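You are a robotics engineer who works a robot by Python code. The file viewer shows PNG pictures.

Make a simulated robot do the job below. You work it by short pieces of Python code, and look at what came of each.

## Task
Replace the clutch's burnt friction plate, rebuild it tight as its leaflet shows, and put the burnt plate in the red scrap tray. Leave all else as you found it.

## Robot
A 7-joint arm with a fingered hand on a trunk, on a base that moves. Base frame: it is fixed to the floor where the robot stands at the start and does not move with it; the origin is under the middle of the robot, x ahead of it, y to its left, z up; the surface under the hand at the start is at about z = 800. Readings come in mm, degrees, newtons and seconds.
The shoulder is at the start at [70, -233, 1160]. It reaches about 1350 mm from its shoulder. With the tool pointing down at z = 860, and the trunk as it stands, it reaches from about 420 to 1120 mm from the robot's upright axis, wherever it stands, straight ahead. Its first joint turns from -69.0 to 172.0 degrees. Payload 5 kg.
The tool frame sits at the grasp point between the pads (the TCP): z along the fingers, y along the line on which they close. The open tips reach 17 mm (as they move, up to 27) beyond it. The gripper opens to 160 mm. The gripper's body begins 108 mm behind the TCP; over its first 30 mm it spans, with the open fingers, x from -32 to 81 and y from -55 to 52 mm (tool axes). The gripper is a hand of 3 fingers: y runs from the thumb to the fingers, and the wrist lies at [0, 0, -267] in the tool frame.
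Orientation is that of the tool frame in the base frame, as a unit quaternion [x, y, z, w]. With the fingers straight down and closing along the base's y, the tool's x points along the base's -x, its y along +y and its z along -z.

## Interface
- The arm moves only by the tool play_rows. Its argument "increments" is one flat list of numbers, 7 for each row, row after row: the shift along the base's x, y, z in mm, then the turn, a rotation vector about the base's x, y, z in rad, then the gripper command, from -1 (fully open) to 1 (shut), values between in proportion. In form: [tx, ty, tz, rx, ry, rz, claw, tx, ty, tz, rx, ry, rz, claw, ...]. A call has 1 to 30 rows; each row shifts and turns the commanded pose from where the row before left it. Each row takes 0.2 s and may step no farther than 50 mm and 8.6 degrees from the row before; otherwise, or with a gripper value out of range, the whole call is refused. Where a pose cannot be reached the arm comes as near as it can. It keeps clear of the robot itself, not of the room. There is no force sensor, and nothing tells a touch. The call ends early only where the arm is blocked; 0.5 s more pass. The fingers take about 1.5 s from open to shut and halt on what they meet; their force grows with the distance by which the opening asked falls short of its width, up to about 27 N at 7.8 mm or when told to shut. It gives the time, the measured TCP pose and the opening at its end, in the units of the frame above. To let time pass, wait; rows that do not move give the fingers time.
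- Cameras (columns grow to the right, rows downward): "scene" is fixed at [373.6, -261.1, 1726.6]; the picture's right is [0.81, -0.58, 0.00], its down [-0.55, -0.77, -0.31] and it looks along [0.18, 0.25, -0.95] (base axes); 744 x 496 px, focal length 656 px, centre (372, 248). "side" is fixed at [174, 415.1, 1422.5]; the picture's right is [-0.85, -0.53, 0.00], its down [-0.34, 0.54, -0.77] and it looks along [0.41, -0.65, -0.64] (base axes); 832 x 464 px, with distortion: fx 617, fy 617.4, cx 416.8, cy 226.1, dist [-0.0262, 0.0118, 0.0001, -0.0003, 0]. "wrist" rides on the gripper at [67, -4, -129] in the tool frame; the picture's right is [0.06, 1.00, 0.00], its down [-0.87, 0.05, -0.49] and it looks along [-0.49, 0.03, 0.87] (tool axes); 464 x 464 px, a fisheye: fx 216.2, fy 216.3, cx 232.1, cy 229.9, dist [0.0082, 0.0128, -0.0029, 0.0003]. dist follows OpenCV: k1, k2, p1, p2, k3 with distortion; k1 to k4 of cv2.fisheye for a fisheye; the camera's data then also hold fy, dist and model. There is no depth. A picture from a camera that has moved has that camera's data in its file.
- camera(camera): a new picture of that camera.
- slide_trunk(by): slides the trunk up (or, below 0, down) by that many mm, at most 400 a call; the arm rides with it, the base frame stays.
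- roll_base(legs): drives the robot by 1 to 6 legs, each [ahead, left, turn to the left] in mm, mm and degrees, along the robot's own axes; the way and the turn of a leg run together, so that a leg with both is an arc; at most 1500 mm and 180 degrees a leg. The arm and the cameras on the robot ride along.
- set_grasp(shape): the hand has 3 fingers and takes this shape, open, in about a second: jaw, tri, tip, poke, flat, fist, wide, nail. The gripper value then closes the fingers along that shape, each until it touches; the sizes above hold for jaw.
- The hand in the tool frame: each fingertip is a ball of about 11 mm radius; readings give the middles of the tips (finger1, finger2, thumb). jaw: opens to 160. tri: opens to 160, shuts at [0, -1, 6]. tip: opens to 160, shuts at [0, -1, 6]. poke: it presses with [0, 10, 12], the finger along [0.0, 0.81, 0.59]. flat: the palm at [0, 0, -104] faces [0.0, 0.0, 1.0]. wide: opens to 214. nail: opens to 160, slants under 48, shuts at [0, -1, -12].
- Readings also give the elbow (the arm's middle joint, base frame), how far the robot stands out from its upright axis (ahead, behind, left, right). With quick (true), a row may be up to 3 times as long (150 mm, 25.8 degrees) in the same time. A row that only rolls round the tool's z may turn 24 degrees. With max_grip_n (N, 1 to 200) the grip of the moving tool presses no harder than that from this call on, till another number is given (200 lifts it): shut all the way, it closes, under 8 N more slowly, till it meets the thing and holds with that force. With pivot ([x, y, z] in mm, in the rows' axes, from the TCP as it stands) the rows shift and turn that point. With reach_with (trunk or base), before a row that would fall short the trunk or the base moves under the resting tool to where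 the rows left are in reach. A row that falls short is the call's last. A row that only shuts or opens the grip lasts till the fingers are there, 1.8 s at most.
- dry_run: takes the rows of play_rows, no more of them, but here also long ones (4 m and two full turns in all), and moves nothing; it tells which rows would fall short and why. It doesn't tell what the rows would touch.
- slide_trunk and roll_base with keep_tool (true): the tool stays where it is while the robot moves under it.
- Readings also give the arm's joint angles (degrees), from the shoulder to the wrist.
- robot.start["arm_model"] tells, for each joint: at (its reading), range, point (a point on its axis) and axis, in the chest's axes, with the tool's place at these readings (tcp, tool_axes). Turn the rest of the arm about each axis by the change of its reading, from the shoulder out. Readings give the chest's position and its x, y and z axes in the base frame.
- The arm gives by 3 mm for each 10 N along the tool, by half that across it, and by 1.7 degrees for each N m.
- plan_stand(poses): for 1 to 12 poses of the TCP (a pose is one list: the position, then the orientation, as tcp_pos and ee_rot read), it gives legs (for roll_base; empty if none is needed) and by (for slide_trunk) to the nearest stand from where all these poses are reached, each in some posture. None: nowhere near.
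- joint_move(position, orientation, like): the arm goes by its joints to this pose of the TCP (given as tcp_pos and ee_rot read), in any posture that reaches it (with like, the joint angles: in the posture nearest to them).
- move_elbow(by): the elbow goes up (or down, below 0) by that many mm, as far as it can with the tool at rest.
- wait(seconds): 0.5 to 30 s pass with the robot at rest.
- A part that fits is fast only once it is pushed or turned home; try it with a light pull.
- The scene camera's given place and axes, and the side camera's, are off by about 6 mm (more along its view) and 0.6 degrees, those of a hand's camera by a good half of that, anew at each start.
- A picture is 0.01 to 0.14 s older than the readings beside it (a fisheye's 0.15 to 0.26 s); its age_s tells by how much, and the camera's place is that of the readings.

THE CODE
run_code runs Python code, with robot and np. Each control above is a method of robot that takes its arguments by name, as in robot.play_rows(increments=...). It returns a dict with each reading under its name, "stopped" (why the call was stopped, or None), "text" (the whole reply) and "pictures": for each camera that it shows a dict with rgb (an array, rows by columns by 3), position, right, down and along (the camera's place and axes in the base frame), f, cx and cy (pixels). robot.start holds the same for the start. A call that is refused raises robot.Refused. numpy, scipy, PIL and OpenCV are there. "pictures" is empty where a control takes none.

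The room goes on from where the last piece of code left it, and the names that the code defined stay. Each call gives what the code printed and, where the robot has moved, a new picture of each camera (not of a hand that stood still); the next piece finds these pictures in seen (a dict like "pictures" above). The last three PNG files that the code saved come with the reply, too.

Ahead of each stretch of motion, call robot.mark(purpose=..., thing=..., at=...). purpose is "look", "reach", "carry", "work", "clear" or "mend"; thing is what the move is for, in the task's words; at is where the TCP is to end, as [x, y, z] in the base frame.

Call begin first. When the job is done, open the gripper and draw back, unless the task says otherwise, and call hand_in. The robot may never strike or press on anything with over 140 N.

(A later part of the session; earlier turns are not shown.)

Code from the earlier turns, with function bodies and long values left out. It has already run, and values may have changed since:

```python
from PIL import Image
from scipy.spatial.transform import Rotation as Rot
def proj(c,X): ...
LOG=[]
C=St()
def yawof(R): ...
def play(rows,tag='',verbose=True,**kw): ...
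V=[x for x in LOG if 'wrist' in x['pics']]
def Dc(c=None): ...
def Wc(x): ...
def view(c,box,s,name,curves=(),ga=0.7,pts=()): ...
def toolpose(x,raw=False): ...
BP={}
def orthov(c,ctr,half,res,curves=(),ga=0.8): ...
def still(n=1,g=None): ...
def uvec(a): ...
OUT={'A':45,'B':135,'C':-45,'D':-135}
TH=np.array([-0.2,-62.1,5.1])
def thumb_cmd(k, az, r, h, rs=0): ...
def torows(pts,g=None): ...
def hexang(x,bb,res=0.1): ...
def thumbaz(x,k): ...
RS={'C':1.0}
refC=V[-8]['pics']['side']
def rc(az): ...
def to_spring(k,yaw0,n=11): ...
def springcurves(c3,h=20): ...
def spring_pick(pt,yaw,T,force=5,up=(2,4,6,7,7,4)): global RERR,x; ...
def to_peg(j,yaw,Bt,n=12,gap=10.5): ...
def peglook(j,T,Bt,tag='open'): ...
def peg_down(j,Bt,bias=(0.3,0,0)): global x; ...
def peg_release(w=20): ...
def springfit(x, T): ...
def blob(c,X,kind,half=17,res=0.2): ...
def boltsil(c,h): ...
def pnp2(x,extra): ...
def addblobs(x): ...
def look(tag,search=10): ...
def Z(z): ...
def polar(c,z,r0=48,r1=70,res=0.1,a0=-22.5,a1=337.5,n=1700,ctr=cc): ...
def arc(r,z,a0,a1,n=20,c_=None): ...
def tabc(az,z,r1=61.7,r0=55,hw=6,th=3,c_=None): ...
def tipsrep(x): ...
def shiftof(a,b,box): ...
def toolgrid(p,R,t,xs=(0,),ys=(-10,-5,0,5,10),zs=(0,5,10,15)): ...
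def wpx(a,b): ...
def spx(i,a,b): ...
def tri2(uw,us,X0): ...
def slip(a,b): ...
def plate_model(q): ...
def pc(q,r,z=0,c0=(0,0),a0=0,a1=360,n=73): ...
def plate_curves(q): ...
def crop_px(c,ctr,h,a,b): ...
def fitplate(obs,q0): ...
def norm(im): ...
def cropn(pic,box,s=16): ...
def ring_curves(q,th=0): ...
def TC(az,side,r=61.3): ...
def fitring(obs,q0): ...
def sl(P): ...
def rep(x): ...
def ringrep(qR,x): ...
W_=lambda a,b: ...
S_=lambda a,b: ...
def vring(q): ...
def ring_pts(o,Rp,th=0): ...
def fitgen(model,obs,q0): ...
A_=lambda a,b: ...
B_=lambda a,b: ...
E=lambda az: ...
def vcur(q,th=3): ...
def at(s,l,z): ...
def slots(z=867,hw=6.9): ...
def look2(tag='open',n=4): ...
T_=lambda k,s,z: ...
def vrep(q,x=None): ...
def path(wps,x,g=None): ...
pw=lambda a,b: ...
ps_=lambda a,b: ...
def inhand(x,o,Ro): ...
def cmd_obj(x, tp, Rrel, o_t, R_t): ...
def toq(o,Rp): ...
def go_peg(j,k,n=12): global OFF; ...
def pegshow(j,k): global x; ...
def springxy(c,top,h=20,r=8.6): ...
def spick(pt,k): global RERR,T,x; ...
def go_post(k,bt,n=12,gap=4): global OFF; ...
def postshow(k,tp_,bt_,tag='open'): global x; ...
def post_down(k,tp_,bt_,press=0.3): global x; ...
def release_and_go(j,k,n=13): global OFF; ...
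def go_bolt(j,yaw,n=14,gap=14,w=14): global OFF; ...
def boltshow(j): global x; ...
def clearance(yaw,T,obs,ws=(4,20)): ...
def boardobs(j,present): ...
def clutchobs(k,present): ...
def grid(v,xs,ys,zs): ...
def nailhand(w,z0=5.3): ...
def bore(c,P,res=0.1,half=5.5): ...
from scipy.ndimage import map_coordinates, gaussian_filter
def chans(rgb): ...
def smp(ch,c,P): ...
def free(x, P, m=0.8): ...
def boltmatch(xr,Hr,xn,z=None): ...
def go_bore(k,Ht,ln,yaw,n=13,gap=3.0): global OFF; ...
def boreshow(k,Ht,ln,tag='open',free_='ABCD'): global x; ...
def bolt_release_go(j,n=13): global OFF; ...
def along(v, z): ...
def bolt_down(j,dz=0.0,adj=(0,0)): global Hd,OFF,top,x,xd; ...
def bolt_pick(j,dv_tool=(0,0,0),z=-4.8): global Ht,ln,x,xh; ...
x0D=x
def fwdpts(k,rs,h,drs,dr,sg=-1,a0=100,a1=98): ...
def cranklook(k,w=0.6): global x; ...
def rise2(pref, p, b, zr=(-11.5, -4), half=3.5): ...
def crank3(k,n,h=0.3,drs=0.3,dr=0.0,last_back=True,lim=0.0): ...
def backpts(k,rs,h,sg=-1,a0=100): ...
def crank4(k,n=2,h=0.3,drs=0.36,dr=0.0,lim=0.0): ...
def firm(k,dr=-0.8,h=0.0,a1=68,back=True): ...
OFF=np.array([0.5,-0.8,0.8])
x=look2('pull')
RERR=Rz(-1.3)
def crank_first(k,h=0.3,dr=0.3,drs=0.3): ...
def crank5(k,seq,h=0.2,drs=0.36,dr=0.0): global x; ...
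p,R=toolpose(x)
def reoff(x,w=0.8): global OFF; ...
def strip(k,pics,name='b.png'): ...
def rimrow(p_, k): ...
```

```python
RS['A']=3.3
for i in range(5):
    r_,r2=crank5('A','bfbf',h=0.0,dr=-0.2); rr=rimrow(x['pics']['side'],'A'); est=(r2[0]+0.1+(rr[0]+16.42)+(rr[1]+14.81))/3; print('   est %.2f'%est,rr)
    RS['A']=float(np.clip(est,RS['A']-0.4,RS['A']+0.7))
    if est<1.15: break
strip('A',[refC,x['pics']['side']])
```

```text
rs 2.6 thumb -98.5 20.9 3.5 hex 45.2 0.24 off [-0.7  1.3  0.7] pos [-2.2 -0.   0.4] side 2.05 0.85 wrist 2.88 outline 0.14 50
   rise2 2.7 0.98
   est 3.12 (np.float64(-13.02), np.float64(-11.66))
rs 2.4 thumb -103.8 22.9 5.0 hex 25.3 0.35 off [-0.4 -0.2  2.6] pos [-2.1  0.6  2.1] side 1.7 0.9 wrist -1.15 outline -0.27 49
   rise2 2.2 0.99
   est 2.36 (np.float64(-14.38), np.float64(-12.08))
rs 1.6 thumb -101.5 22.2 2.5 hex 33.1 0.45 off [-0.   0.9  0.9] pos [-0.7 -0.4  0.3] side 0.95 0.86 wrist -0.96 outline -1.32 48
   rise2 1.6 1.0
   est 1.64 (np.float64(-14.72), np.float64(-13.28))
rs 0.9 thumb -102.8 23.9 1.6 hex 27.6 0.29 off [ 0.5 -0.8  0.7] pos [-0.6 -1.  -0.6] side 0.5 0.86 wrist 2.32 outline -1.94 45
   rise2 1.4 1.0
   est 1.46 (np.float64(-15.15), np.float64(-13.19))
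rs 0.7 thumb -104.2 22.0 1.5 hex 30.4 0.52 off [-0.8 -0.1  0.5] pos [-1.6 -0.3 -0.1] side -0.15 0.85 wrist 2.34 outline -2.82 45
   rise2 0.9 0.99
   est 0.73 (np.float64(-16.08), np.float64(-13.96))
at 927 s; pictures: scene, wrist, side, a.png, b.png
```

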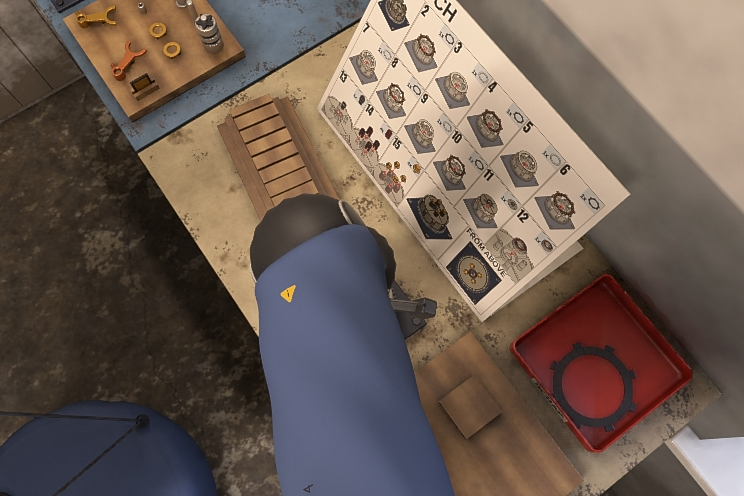

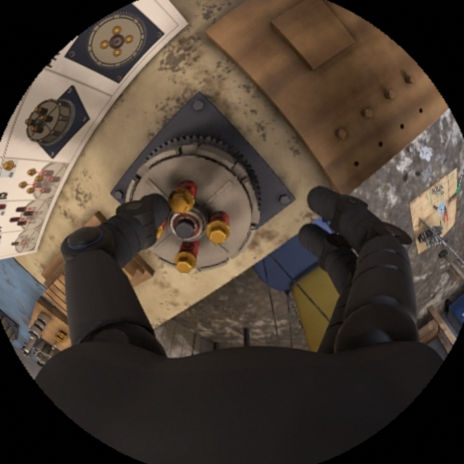

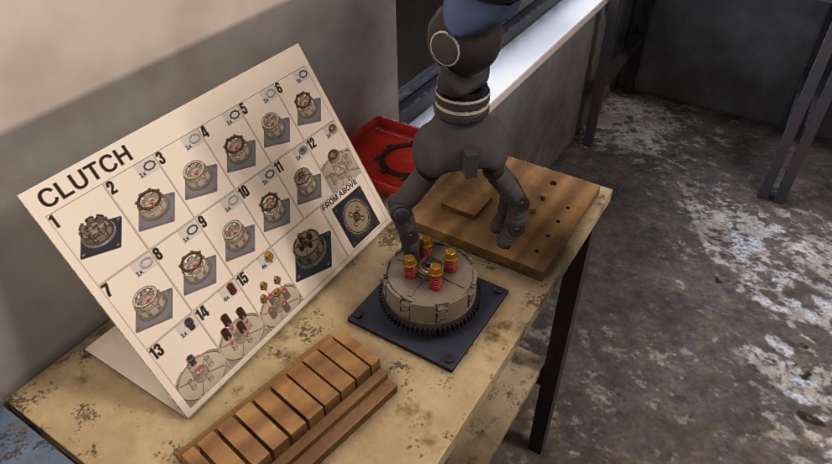

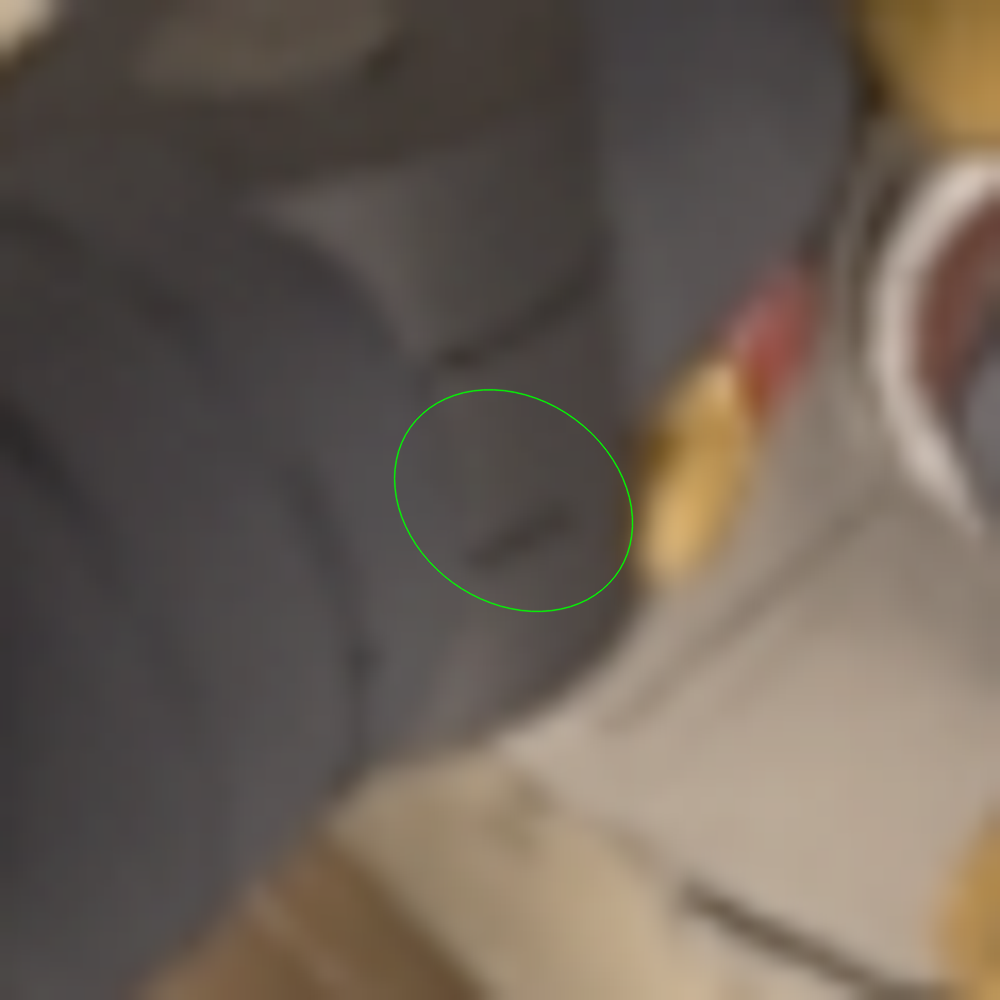

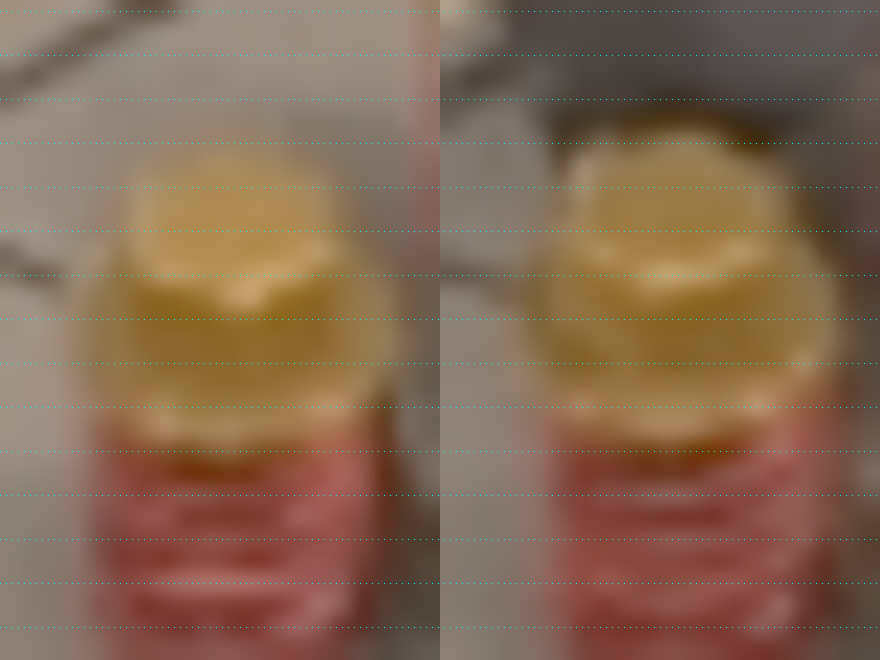

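```python
RS['A']=0.85; xp=x
r_,r2=crank5('A','bfbf',h=0.0,dr=-0.2,drs=0.28); rr=rimrow(x['pics']['side'],'A'); est=(r2[0]+0.1+(rr[0]+16.42)+(rr[1]+14.81))/3; print('   est %.2f'%est,rr)
strip('A',[refC,xp['pics']['side'],x['pics']['side']])
```

```text
rs 0.3 thumb -102.8 20.5 2.9 hex 30.9 0.17 off [-0.5  0.9  0.7] pos [-1.3  0.4  0.9] side -0.85 0.83 wrist 0.79 outline -2.95 43
   rise2 0.45 1.0
   est 0.47 (np.float64(-16.17), np.float64(-14.21))
at 933 s; pictures: scene, wrist, side, a.png, b.png
```

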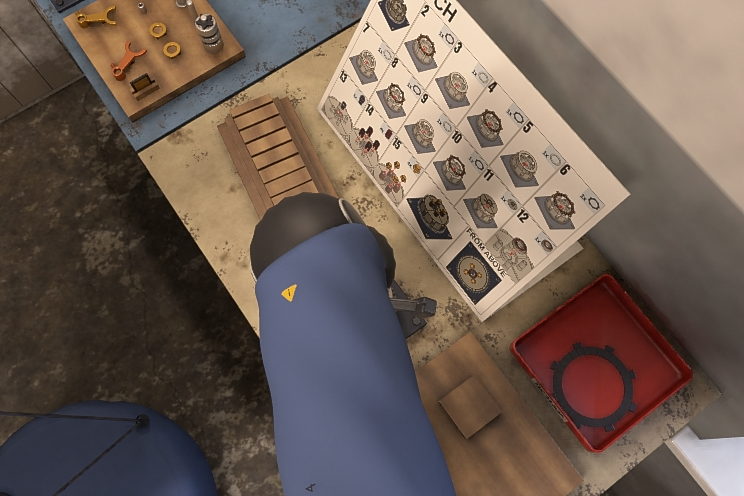

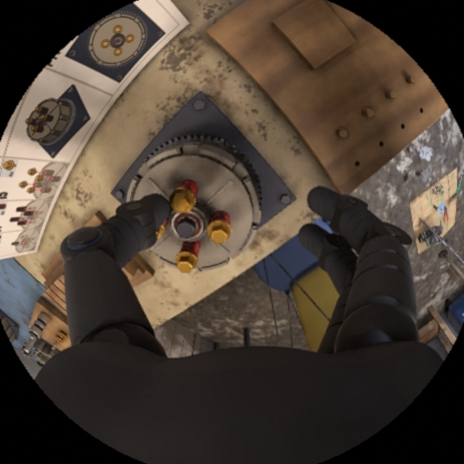

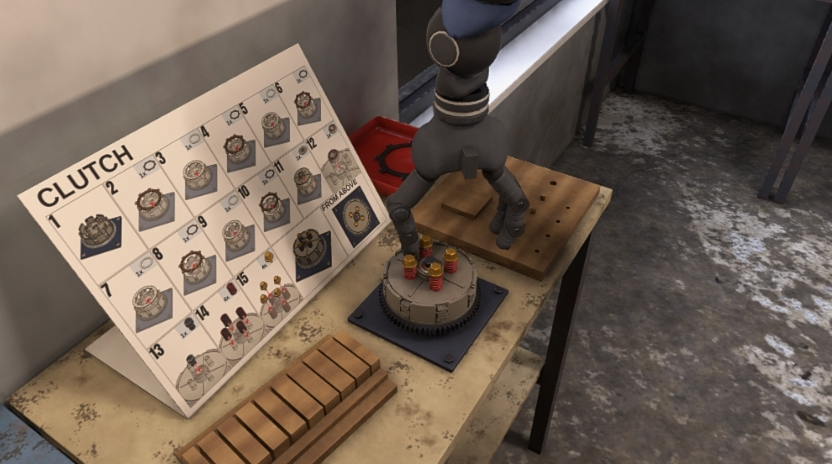

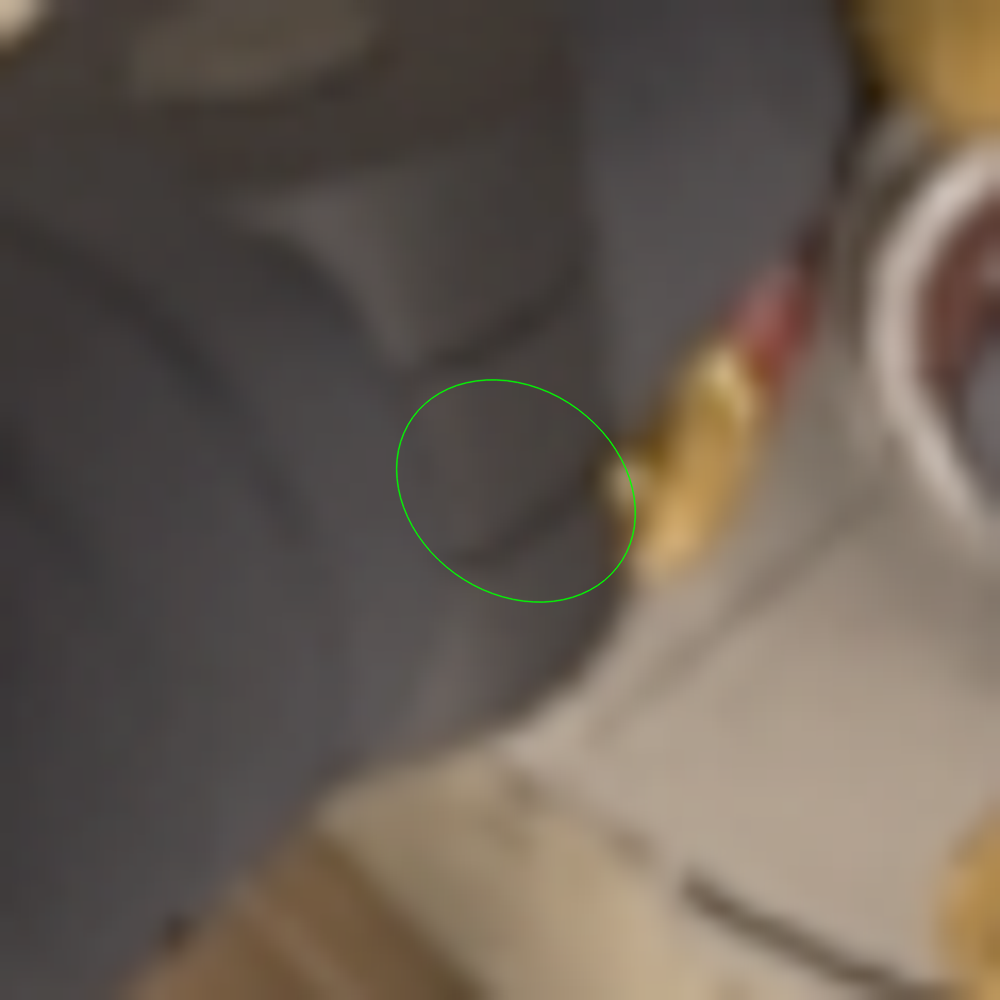

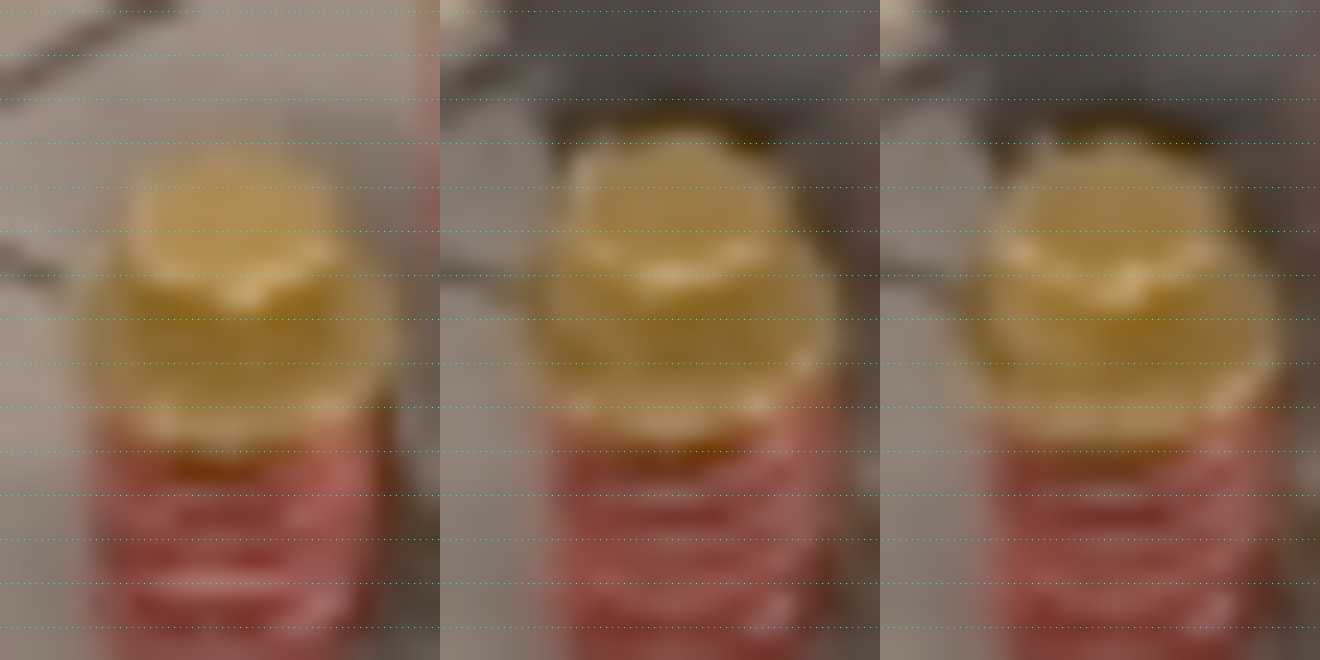

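```python
def feel(k,dr=-1.2,h=0.0,pre_back=False,rs=0.2):
    # one firm clockwise stroke in three pieces; backs off as soon as the thumb lags (the bolt has stalled)
    global x
    bias=toolpose(x)[0]-x['pos']; bias=0.5*bias+0.5*BIAS
    segs=[[78,55,34],[12,-10,-32],[-54,-76,-96]]; stuck=False
    robot.mark(purpose='work',thing='clutch bolt',at=list(map(float,thumb_cmd(k,102,21.5,h+0.5,rs)+OFF)))
    for i,sg_ in enumerate(segs):
        pts=[thumb_cmd(k,a,rc(a)+dr,h,rs) for a in sg_]
        if i==0: pts=(backpts(k,rs,h) if pre_back else [])+[thumb_cmd(k,99,rc(99)+0.4+dr*0.6,h,rs)]+pts
        e=play(torows(pts),'feel',verbose=False); assert not C.r['stopped']
        t=e['pos']+bias+e['R']@e['tips'][2]-BP[k]; az=(np.degrees(np.arctan2(t[1],t[0]))-OUT[k]+180)%360-180
        dev=np.linalg.norm(t[:2]-(rc(sg_[-1])+dr)*uvec(OUT[k]+sg_[-1])[:2]); tw=yawof(e['R'])-yawof(RERR@C.R); tw=(tw+180)%360-180
        print('  aim',sg_[-1],'thumb az %.0f r %.1f z %.1f dev %.1f twist %.1f'%(az,np.hypot(*t[:2]),t[2],dev,tw),e['tips'][2].round(1))
        if az-sg_[-1]>42: stuck=True; break
    if stuck:
        a_=min(az,100); pts=[thumb_cmd(k,(a_+sg_[-1])/2,17,h,rs),thumb_cmd(k,a_-8,25,h+0.5,rs)]
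        n=int(np.ceil((102-a_+8)/55)); pts+=[thumb_cmd(k,a,26 if a<90 else 21.5,h+0.5,rs) for a in np.linspace(a_-8,102,n+1)[1:]]
    else: pts=[thumb_cmd(k,-99,22,h+0.5,rs)]+backpts(k,rs,h)
    play(torows(pts)+still(2),'back',verbose=False); assert not C.r['stopped']
    RS[k]=0.0; cranklook(k,0.8); print('stuck' if stuck else 'went round'); return stuck
BIAS=np.mean([[1.8,0.8,0.7],[0.3,-0.4,1.2],[0.4,0.5,1.0],[1.3,-1,-0.3],[1.5,1.3,0.3],[1.7,-0.8,0.5],[0.7,1.3,0.6],[1.1,0.2,1.3],[0.8,0.2,0.6],[0.8,0.5,-0.2]],0)
feel('A',pre_back=True,rs=0.3)
```

```text
aim 34 thumb az 30 r 16.4 z 1.1 dev 4.3 twist 0.5 [  0.  -66.2   4.6]
  aim -32 thumb az -24 r 15.3 z 1.3 dev 3.6 twist 0.1 [  0.  -64.3   4.6]
  aim -96 thumb az -110 r 16.4 z 2.9 dev 5.1 twist -0.8 [ -0.3 -57.    4.3]
rs 0.0 thumb 99.5 21.3 2.2 hex 6.6 0.45 off [-0.4  1.   0.8] pos [-2.2 -0.6  0. ] side -3.0 0.51 wrist 0.85 outline -1.35 39
went round
at 939 s; pictures: scene, wrist, side, a.png, b.png
```

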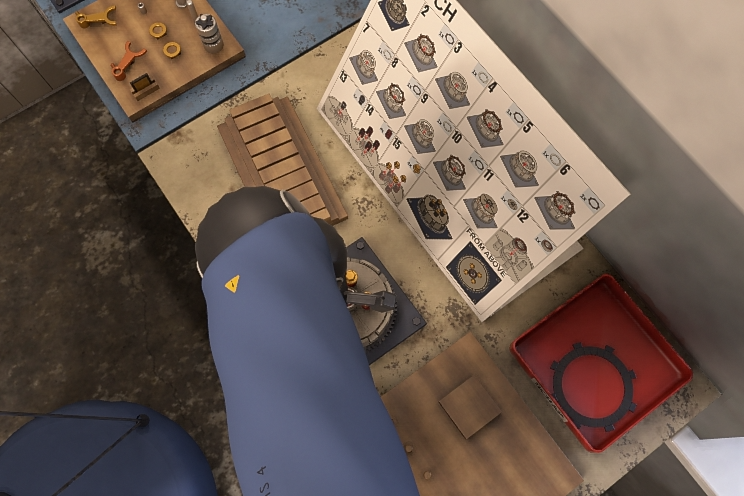

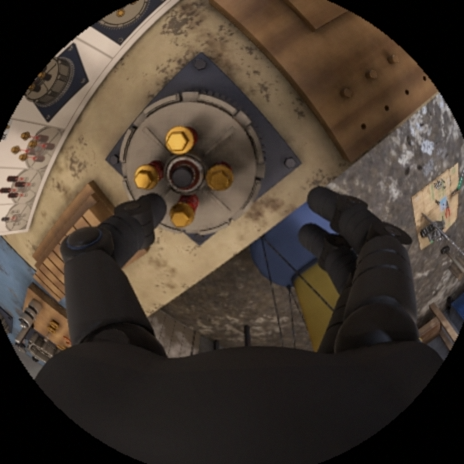

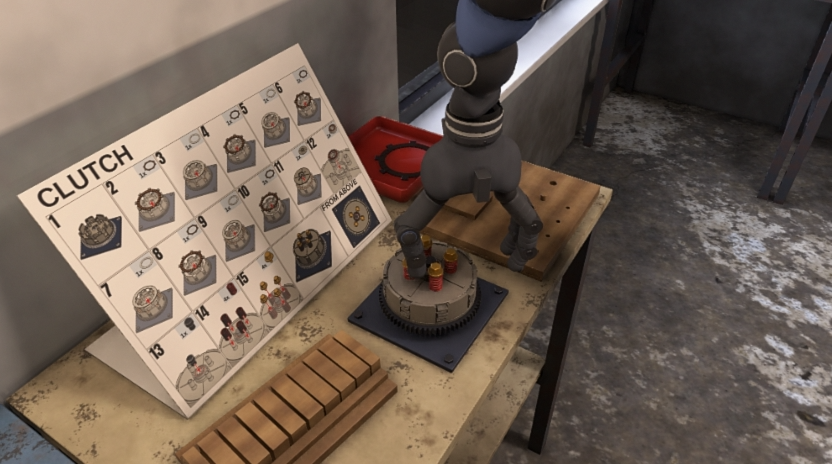

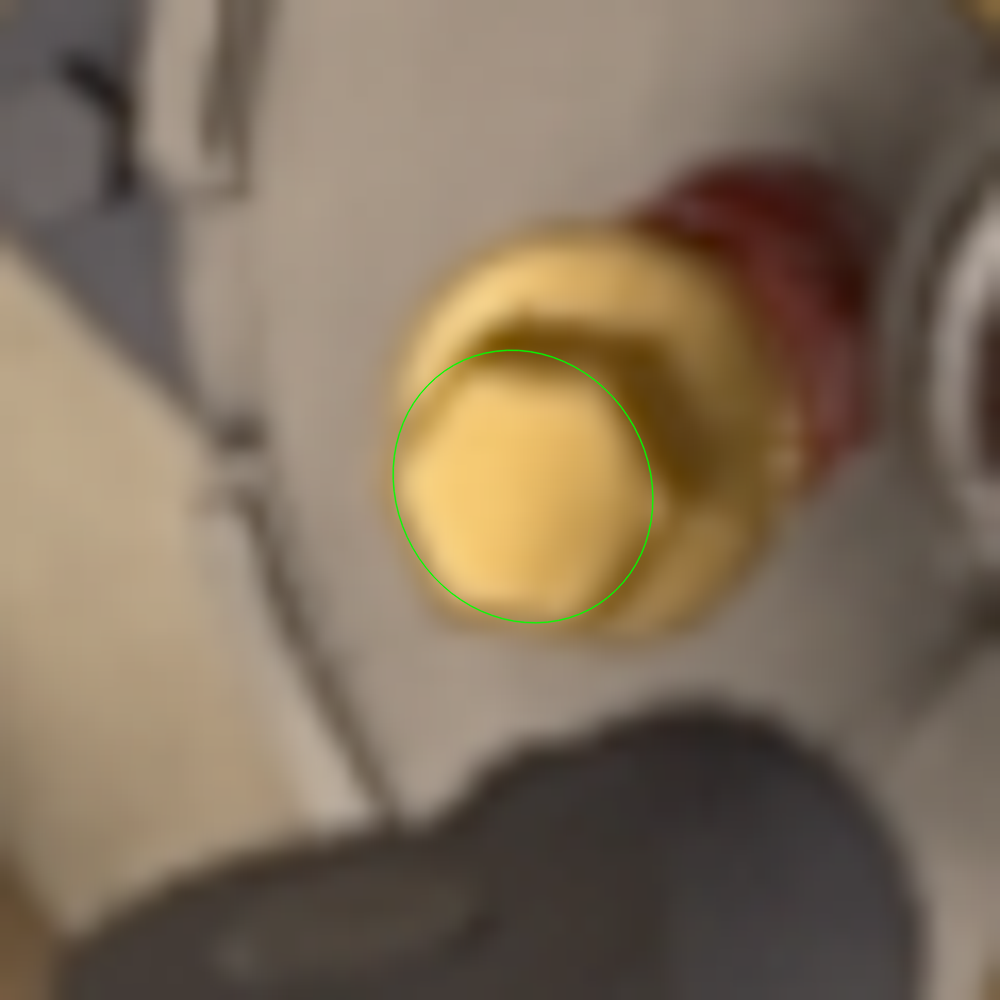

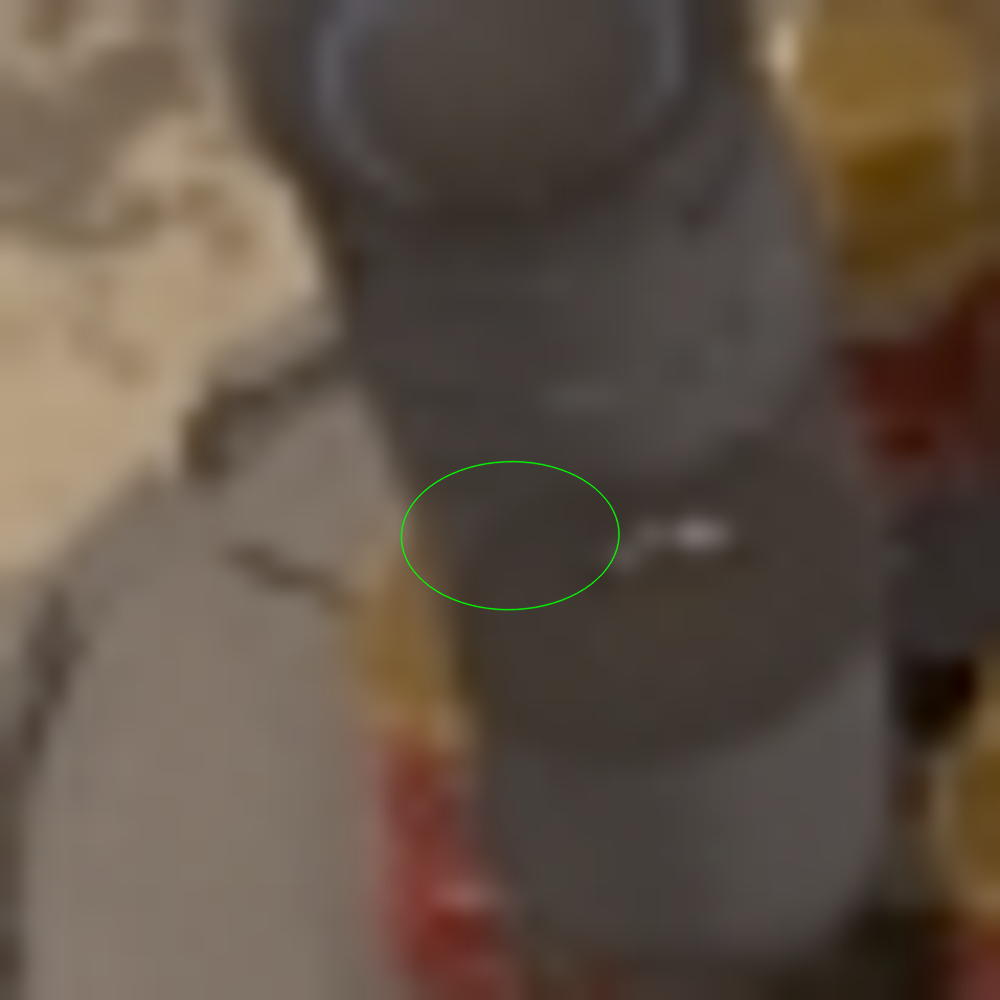

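```python
feel('A',rs=0.0)
```

```text
aim 34 thumb az 23 r 18.7 z 0.5 dev 7.1 twist 0.7 [  0.  -66.7   4.4]
  aim -32 thumb az -28 r 17.2 z 2.9 dev 5.1 twist 0.1 [  0.2 -65.5   3.9]
  aim -96 thumb az -118 r 18.1 z 0.2 dev 7.9 twist -0.7 [ -0.1 -54.9   5.1]
rs 0.0 thumb 103.9 22.5 -0.6 hex 51.6 0.52 off [-0.9  0.3 -1. ] pos [-2.1 -0.5 -1.2] side -1.95 0.68 wrist -0.65 outline -1.15 37
went round
at 944 s; pictures: scene, wrist, side, a.png, b.png
```

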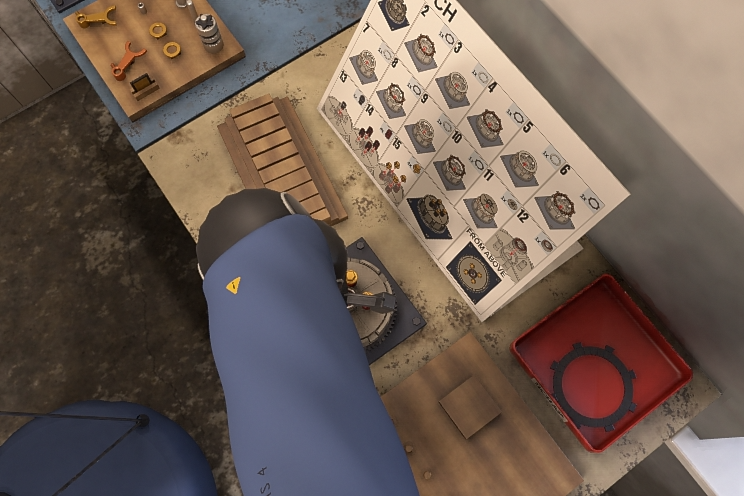

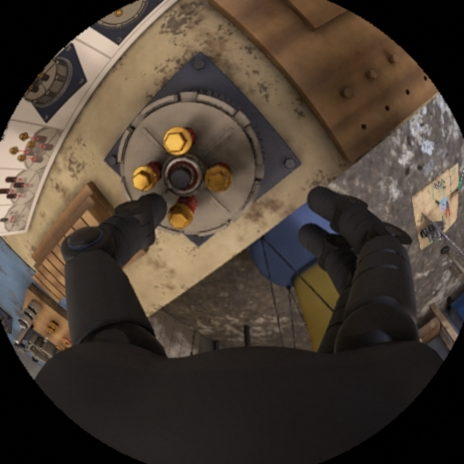

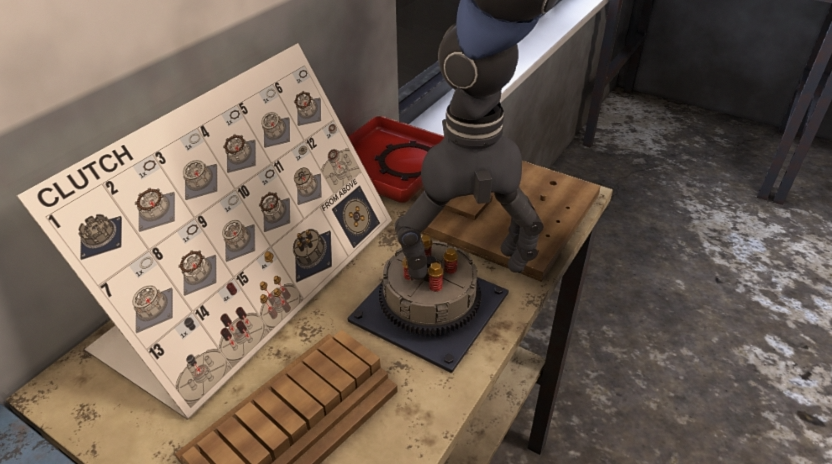

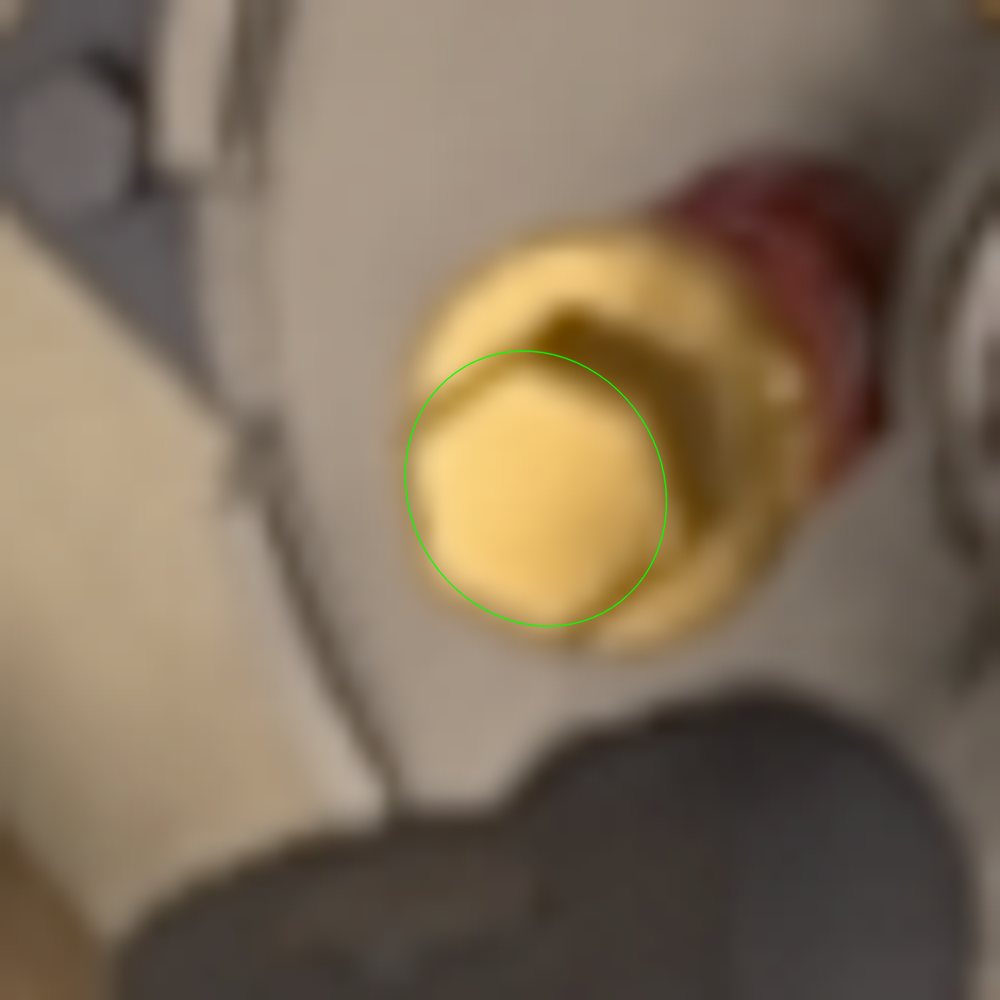

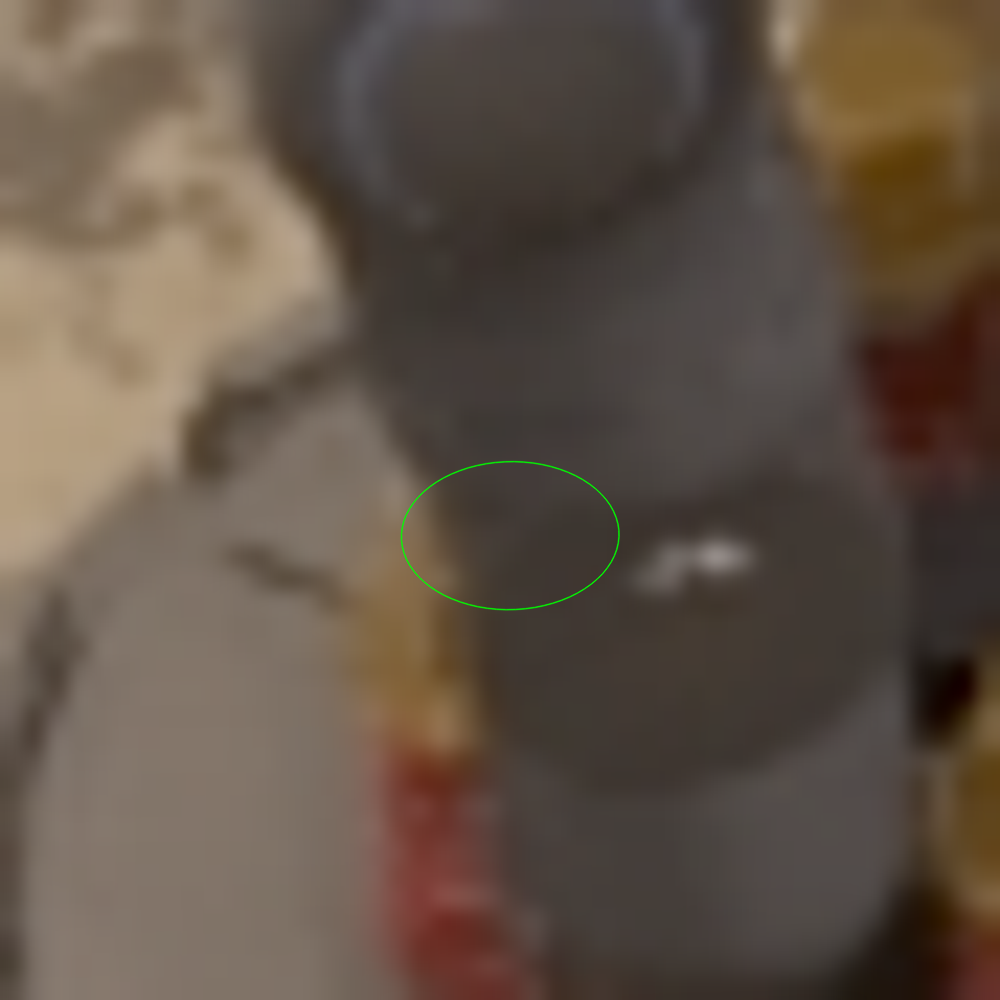

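```python
def feel(k,dr=-1.2,h=0.0,pre_back=False,rs=0.0,segs=([78,55,34],[12,-10,-32],[-54,-76,-90])):
    global x
    bias=toolpose(x)[0]-x['pos']; bias=0.5*bias+0.5*BIAS; stuck=False; ims=[orthov(Wc(x),BP[k],12,0.08,[],0.7)]
    robot.mark(purpose='work',thing='clutch bolt',at=list(map(float,thumb_cmd(k,102,21.5,h+0.5,rs)+OFF)))
    for i,sg_ in enumerate(segs):
        pts=[thumb_cmd(k,a,rc(a)+dr,h,rs) for a in sg_]
        if i==0: pts=(backpts(k,rs,h) if pre_back else [])+[thumb_cmd(k,99,rc(99)+0.4+dr*0.6,h,rs)]+pts
        e=play(torows(pts),'feel',verbose=False); assert not C.r['stopped']
        t=e['pos']+bias+e['R']@e['tips'][2]-BP[k]; az=(np.degrees(np.arctan2(t[1],t[0]))-OUT[k]+180)%360-180
        tw=yawof(e['R'])-yawof(RERR@C.R); tw=(tw+180)%360-180
        try: xx=look('pull'); hx=hexang(xx,BP[k]); ims.append(orthov(Wc(xx),BP[k],12,0.08,[],0.7)); ta=thumbaz(xx,k)
        except Exception as ex: hx=ta=None
        print('  aim',sg_[-1],'thumb az %.0f r %.1f z %.1f twist %.1f'%(az,np.hypot(*t[:2]),t[2],tw),e['tips'][2].round(1),'hex',*hx,'pic',*ta)
        if az-sg_[-1]>42: stuck=True; break
    if stuck:
        a_=min(az,100); pts=[thumb_cmd(k,(a_+sg_[-1])/2,17,h,rs),thumb_cmd(k,a_-8,25,h+0.5,rs)]; a_-=8
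    else: a_=sg_[-1]-3; pts=[thumb_cmd(k,a_,23.5,h+0.5,rs)]
    n=int(np.ceil((102-a_)/52)); pts+=[thumb_cmd(k,a,26 if a<90 else 21.5,h+0.5,rs) for a in np.linspace(a_,102,n+1)[1:]]
    play(torows(pts)+still(2),'back',verbose=False); assert not C.r['stopped']
    RS[k]=rs; cranklook(k,0.8); print('stuck' if stuck else 'went round')
    ims.append(orthov(Wc(x),BP[k],12,0.08,[],0.7)); Image.fromarray(np.hstack(ims)).save('a.png'); return stuck
feel('A',dr=-1.4)
```

```text
aim 34 thumb az 97 r 15.8 z 0.6 twist 2.4 [ -0.4 -54.4   4.2] hex 52.0 0.12 pic 93.6 16.4 1.4
rs 0.0 thumb 104.9 21.9 2.5 hex 31.1 0.56 off [-0.3 -0.6  1.7] pos [-1.4 -1.   0.5] side -2.35 0.63 wrist -1.15 outline -0.99 38
stuck
at 947 s; pictures: scene, wrist, side, b.png, a.png
```

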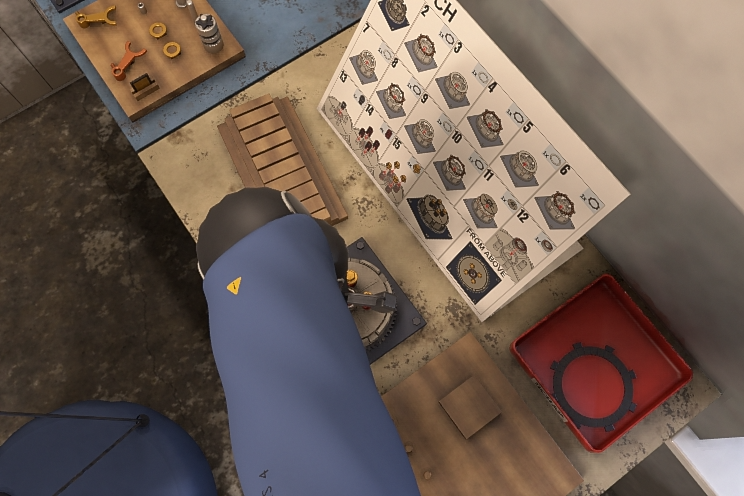

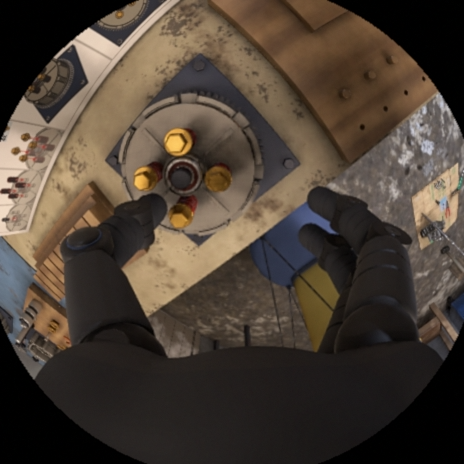

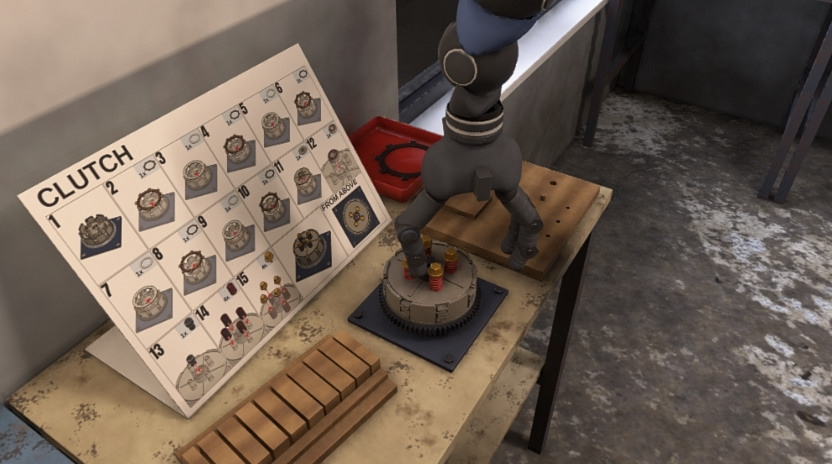

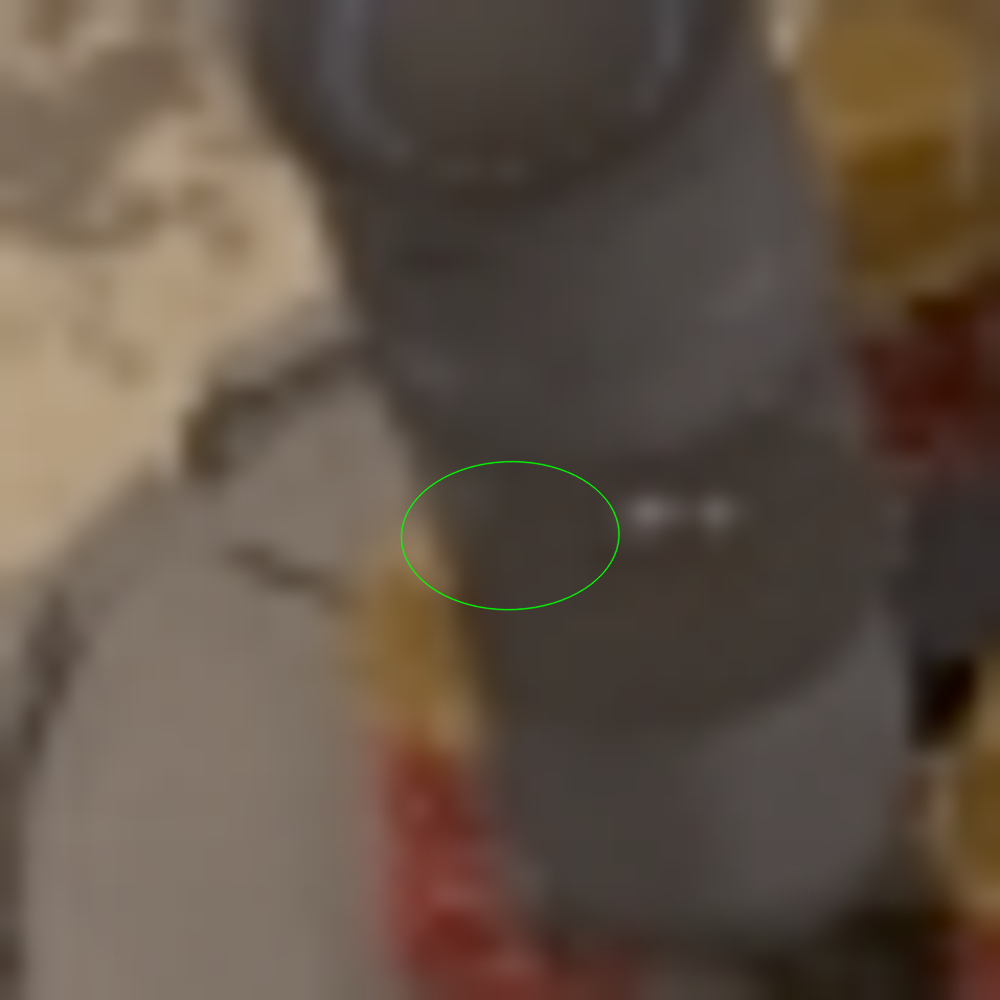

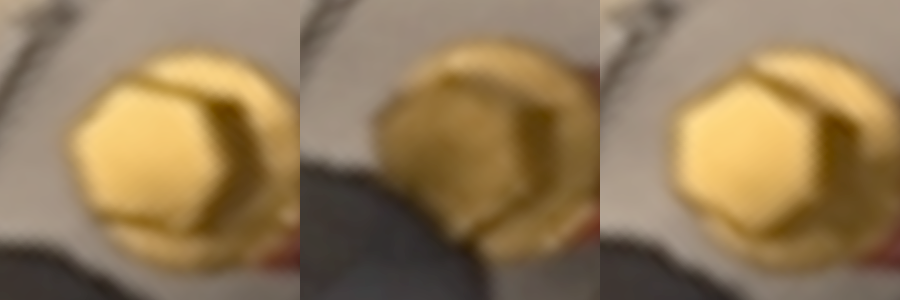

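```python
cand=[(i,e['tag'],e['pos'].round(0).tolist(),'d' in e) for i,e in enumerate(LOG[:45]) if 'wrist' in e['pics']]
for c_ in cand: print(c_)
print(type(V),len(V))
```

```text
(0, 'start', [696.0, -14.0, 1085.0], True)
(1, 'back', [472.0, -13.0, 1084.0], True)
(3, 'appr1', [449.0, -56.0, 977.0], True)
(5, 'appr2', [451.0, -55.0, 925.0], True)
(6, 'appr2b', [451.0, -55.0, 925.0], True)
(7, 'appr2c', [450.0, -55.0, 925.0], True)
(9, 'pre1', [449.0, -58.0, 906.0], True)
(10, 'pre1b', [449.0, -58.0, 906.0], True)
(12, 'shut1', [446.0, -60.0, 906.0], True)
(15, 'pre2', [448.0, -48.0, 918.0], True)
(16, 'pre2b', [448.0, -48.0, 918.0], True)
(18, 'pre3', [450.0, -48.0, 903.0], True)
(20, 'pre4', [447.0, -49.0, 900.0], True)
(22, 'shut2', [447.0, -49.0, 901.0], True)
(24, 'turn1', [444.0, -57.0, 902.0], True)
(26, 'turn1b', [446.0, -62.0, 901.0], True)
(28, 'open', [449.0, -48.0, 903.0], True)
(30, 'fwd', [446.0, -61.0, 903.0], True)
(32, 'open', [448.0, -49.0, 904.0], True)
(34, 'fwd', [446.0, -60.0, 903.0], True)
(36, 'open', [448.0, -49.0, 903.0], True)
(38, 'fwd', [445.0, -60.0, 905.0], True)
(40, 'open', [447.0, -49.0, 903.0], True)
(42, 'fwd', [445.0, -62.0, 903.0], True)
(44, 'open', [448.0, -49.0, 903.0], True)
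<class 'list'> 319
at 947 s; pictures: none, as the robot has not moved
```

```python
for i in (3,5,6,7,9,15):
    e=LOG[i]; print(i,[(k,)+tuple(map(float,hexang(e,BP[k]))) for k in 'ABCD'])
e=LOG[6]
top_=np.hstack([orthov(Wc(e),BP[k],12,0.08,[],0.7) for k in 'ABCD'])
bot_=np.hstack([orthov(Wc(x),BP[k]+[0,0,RS[k]],12,0.08,[],0.7) for k in 'ABCD'])
Image.fromarray(np.vstack([top_,bot_])).save('a.png')
strip('D',[LOG[0]['pics']['side'],LOG[1]['pics']['side'],refC,x['pics']['side']])
```

```text
3 [('A', nan, nan), ('B', 32.7, 0.3), ('C', 25.9, 0.12), ('D', 26.8, 0.28)]
5 [('A', 4.0, 0.22), ('B', 33.2, 0.32), ('C', 29.5, 0.26), ('D', 32.5, 0.41)]
6 [('A', 16.7, 0.04), ('B', 31.1, 0.26), ('C', 13.8, 0.17), ('D', 35.5, 0.4)]
7 [('A', nan, nan), ('B', 30.1, 0.16), ('C', nan, nan), ('D', 35.7, 0.37)]
9 [('A', 51.6, 0.12), ('B', 30.1, 0.33), ('C', 30.7, 0.29), ('D', 35.3, 0.04)]
15 [('A', 43.4, 0.14), ('B', 38.0, 0.37), ('C', 38.0, 0.22), ('D', 30.6, 0.37)]
at 947 s; pictures: a.png, b.png
```

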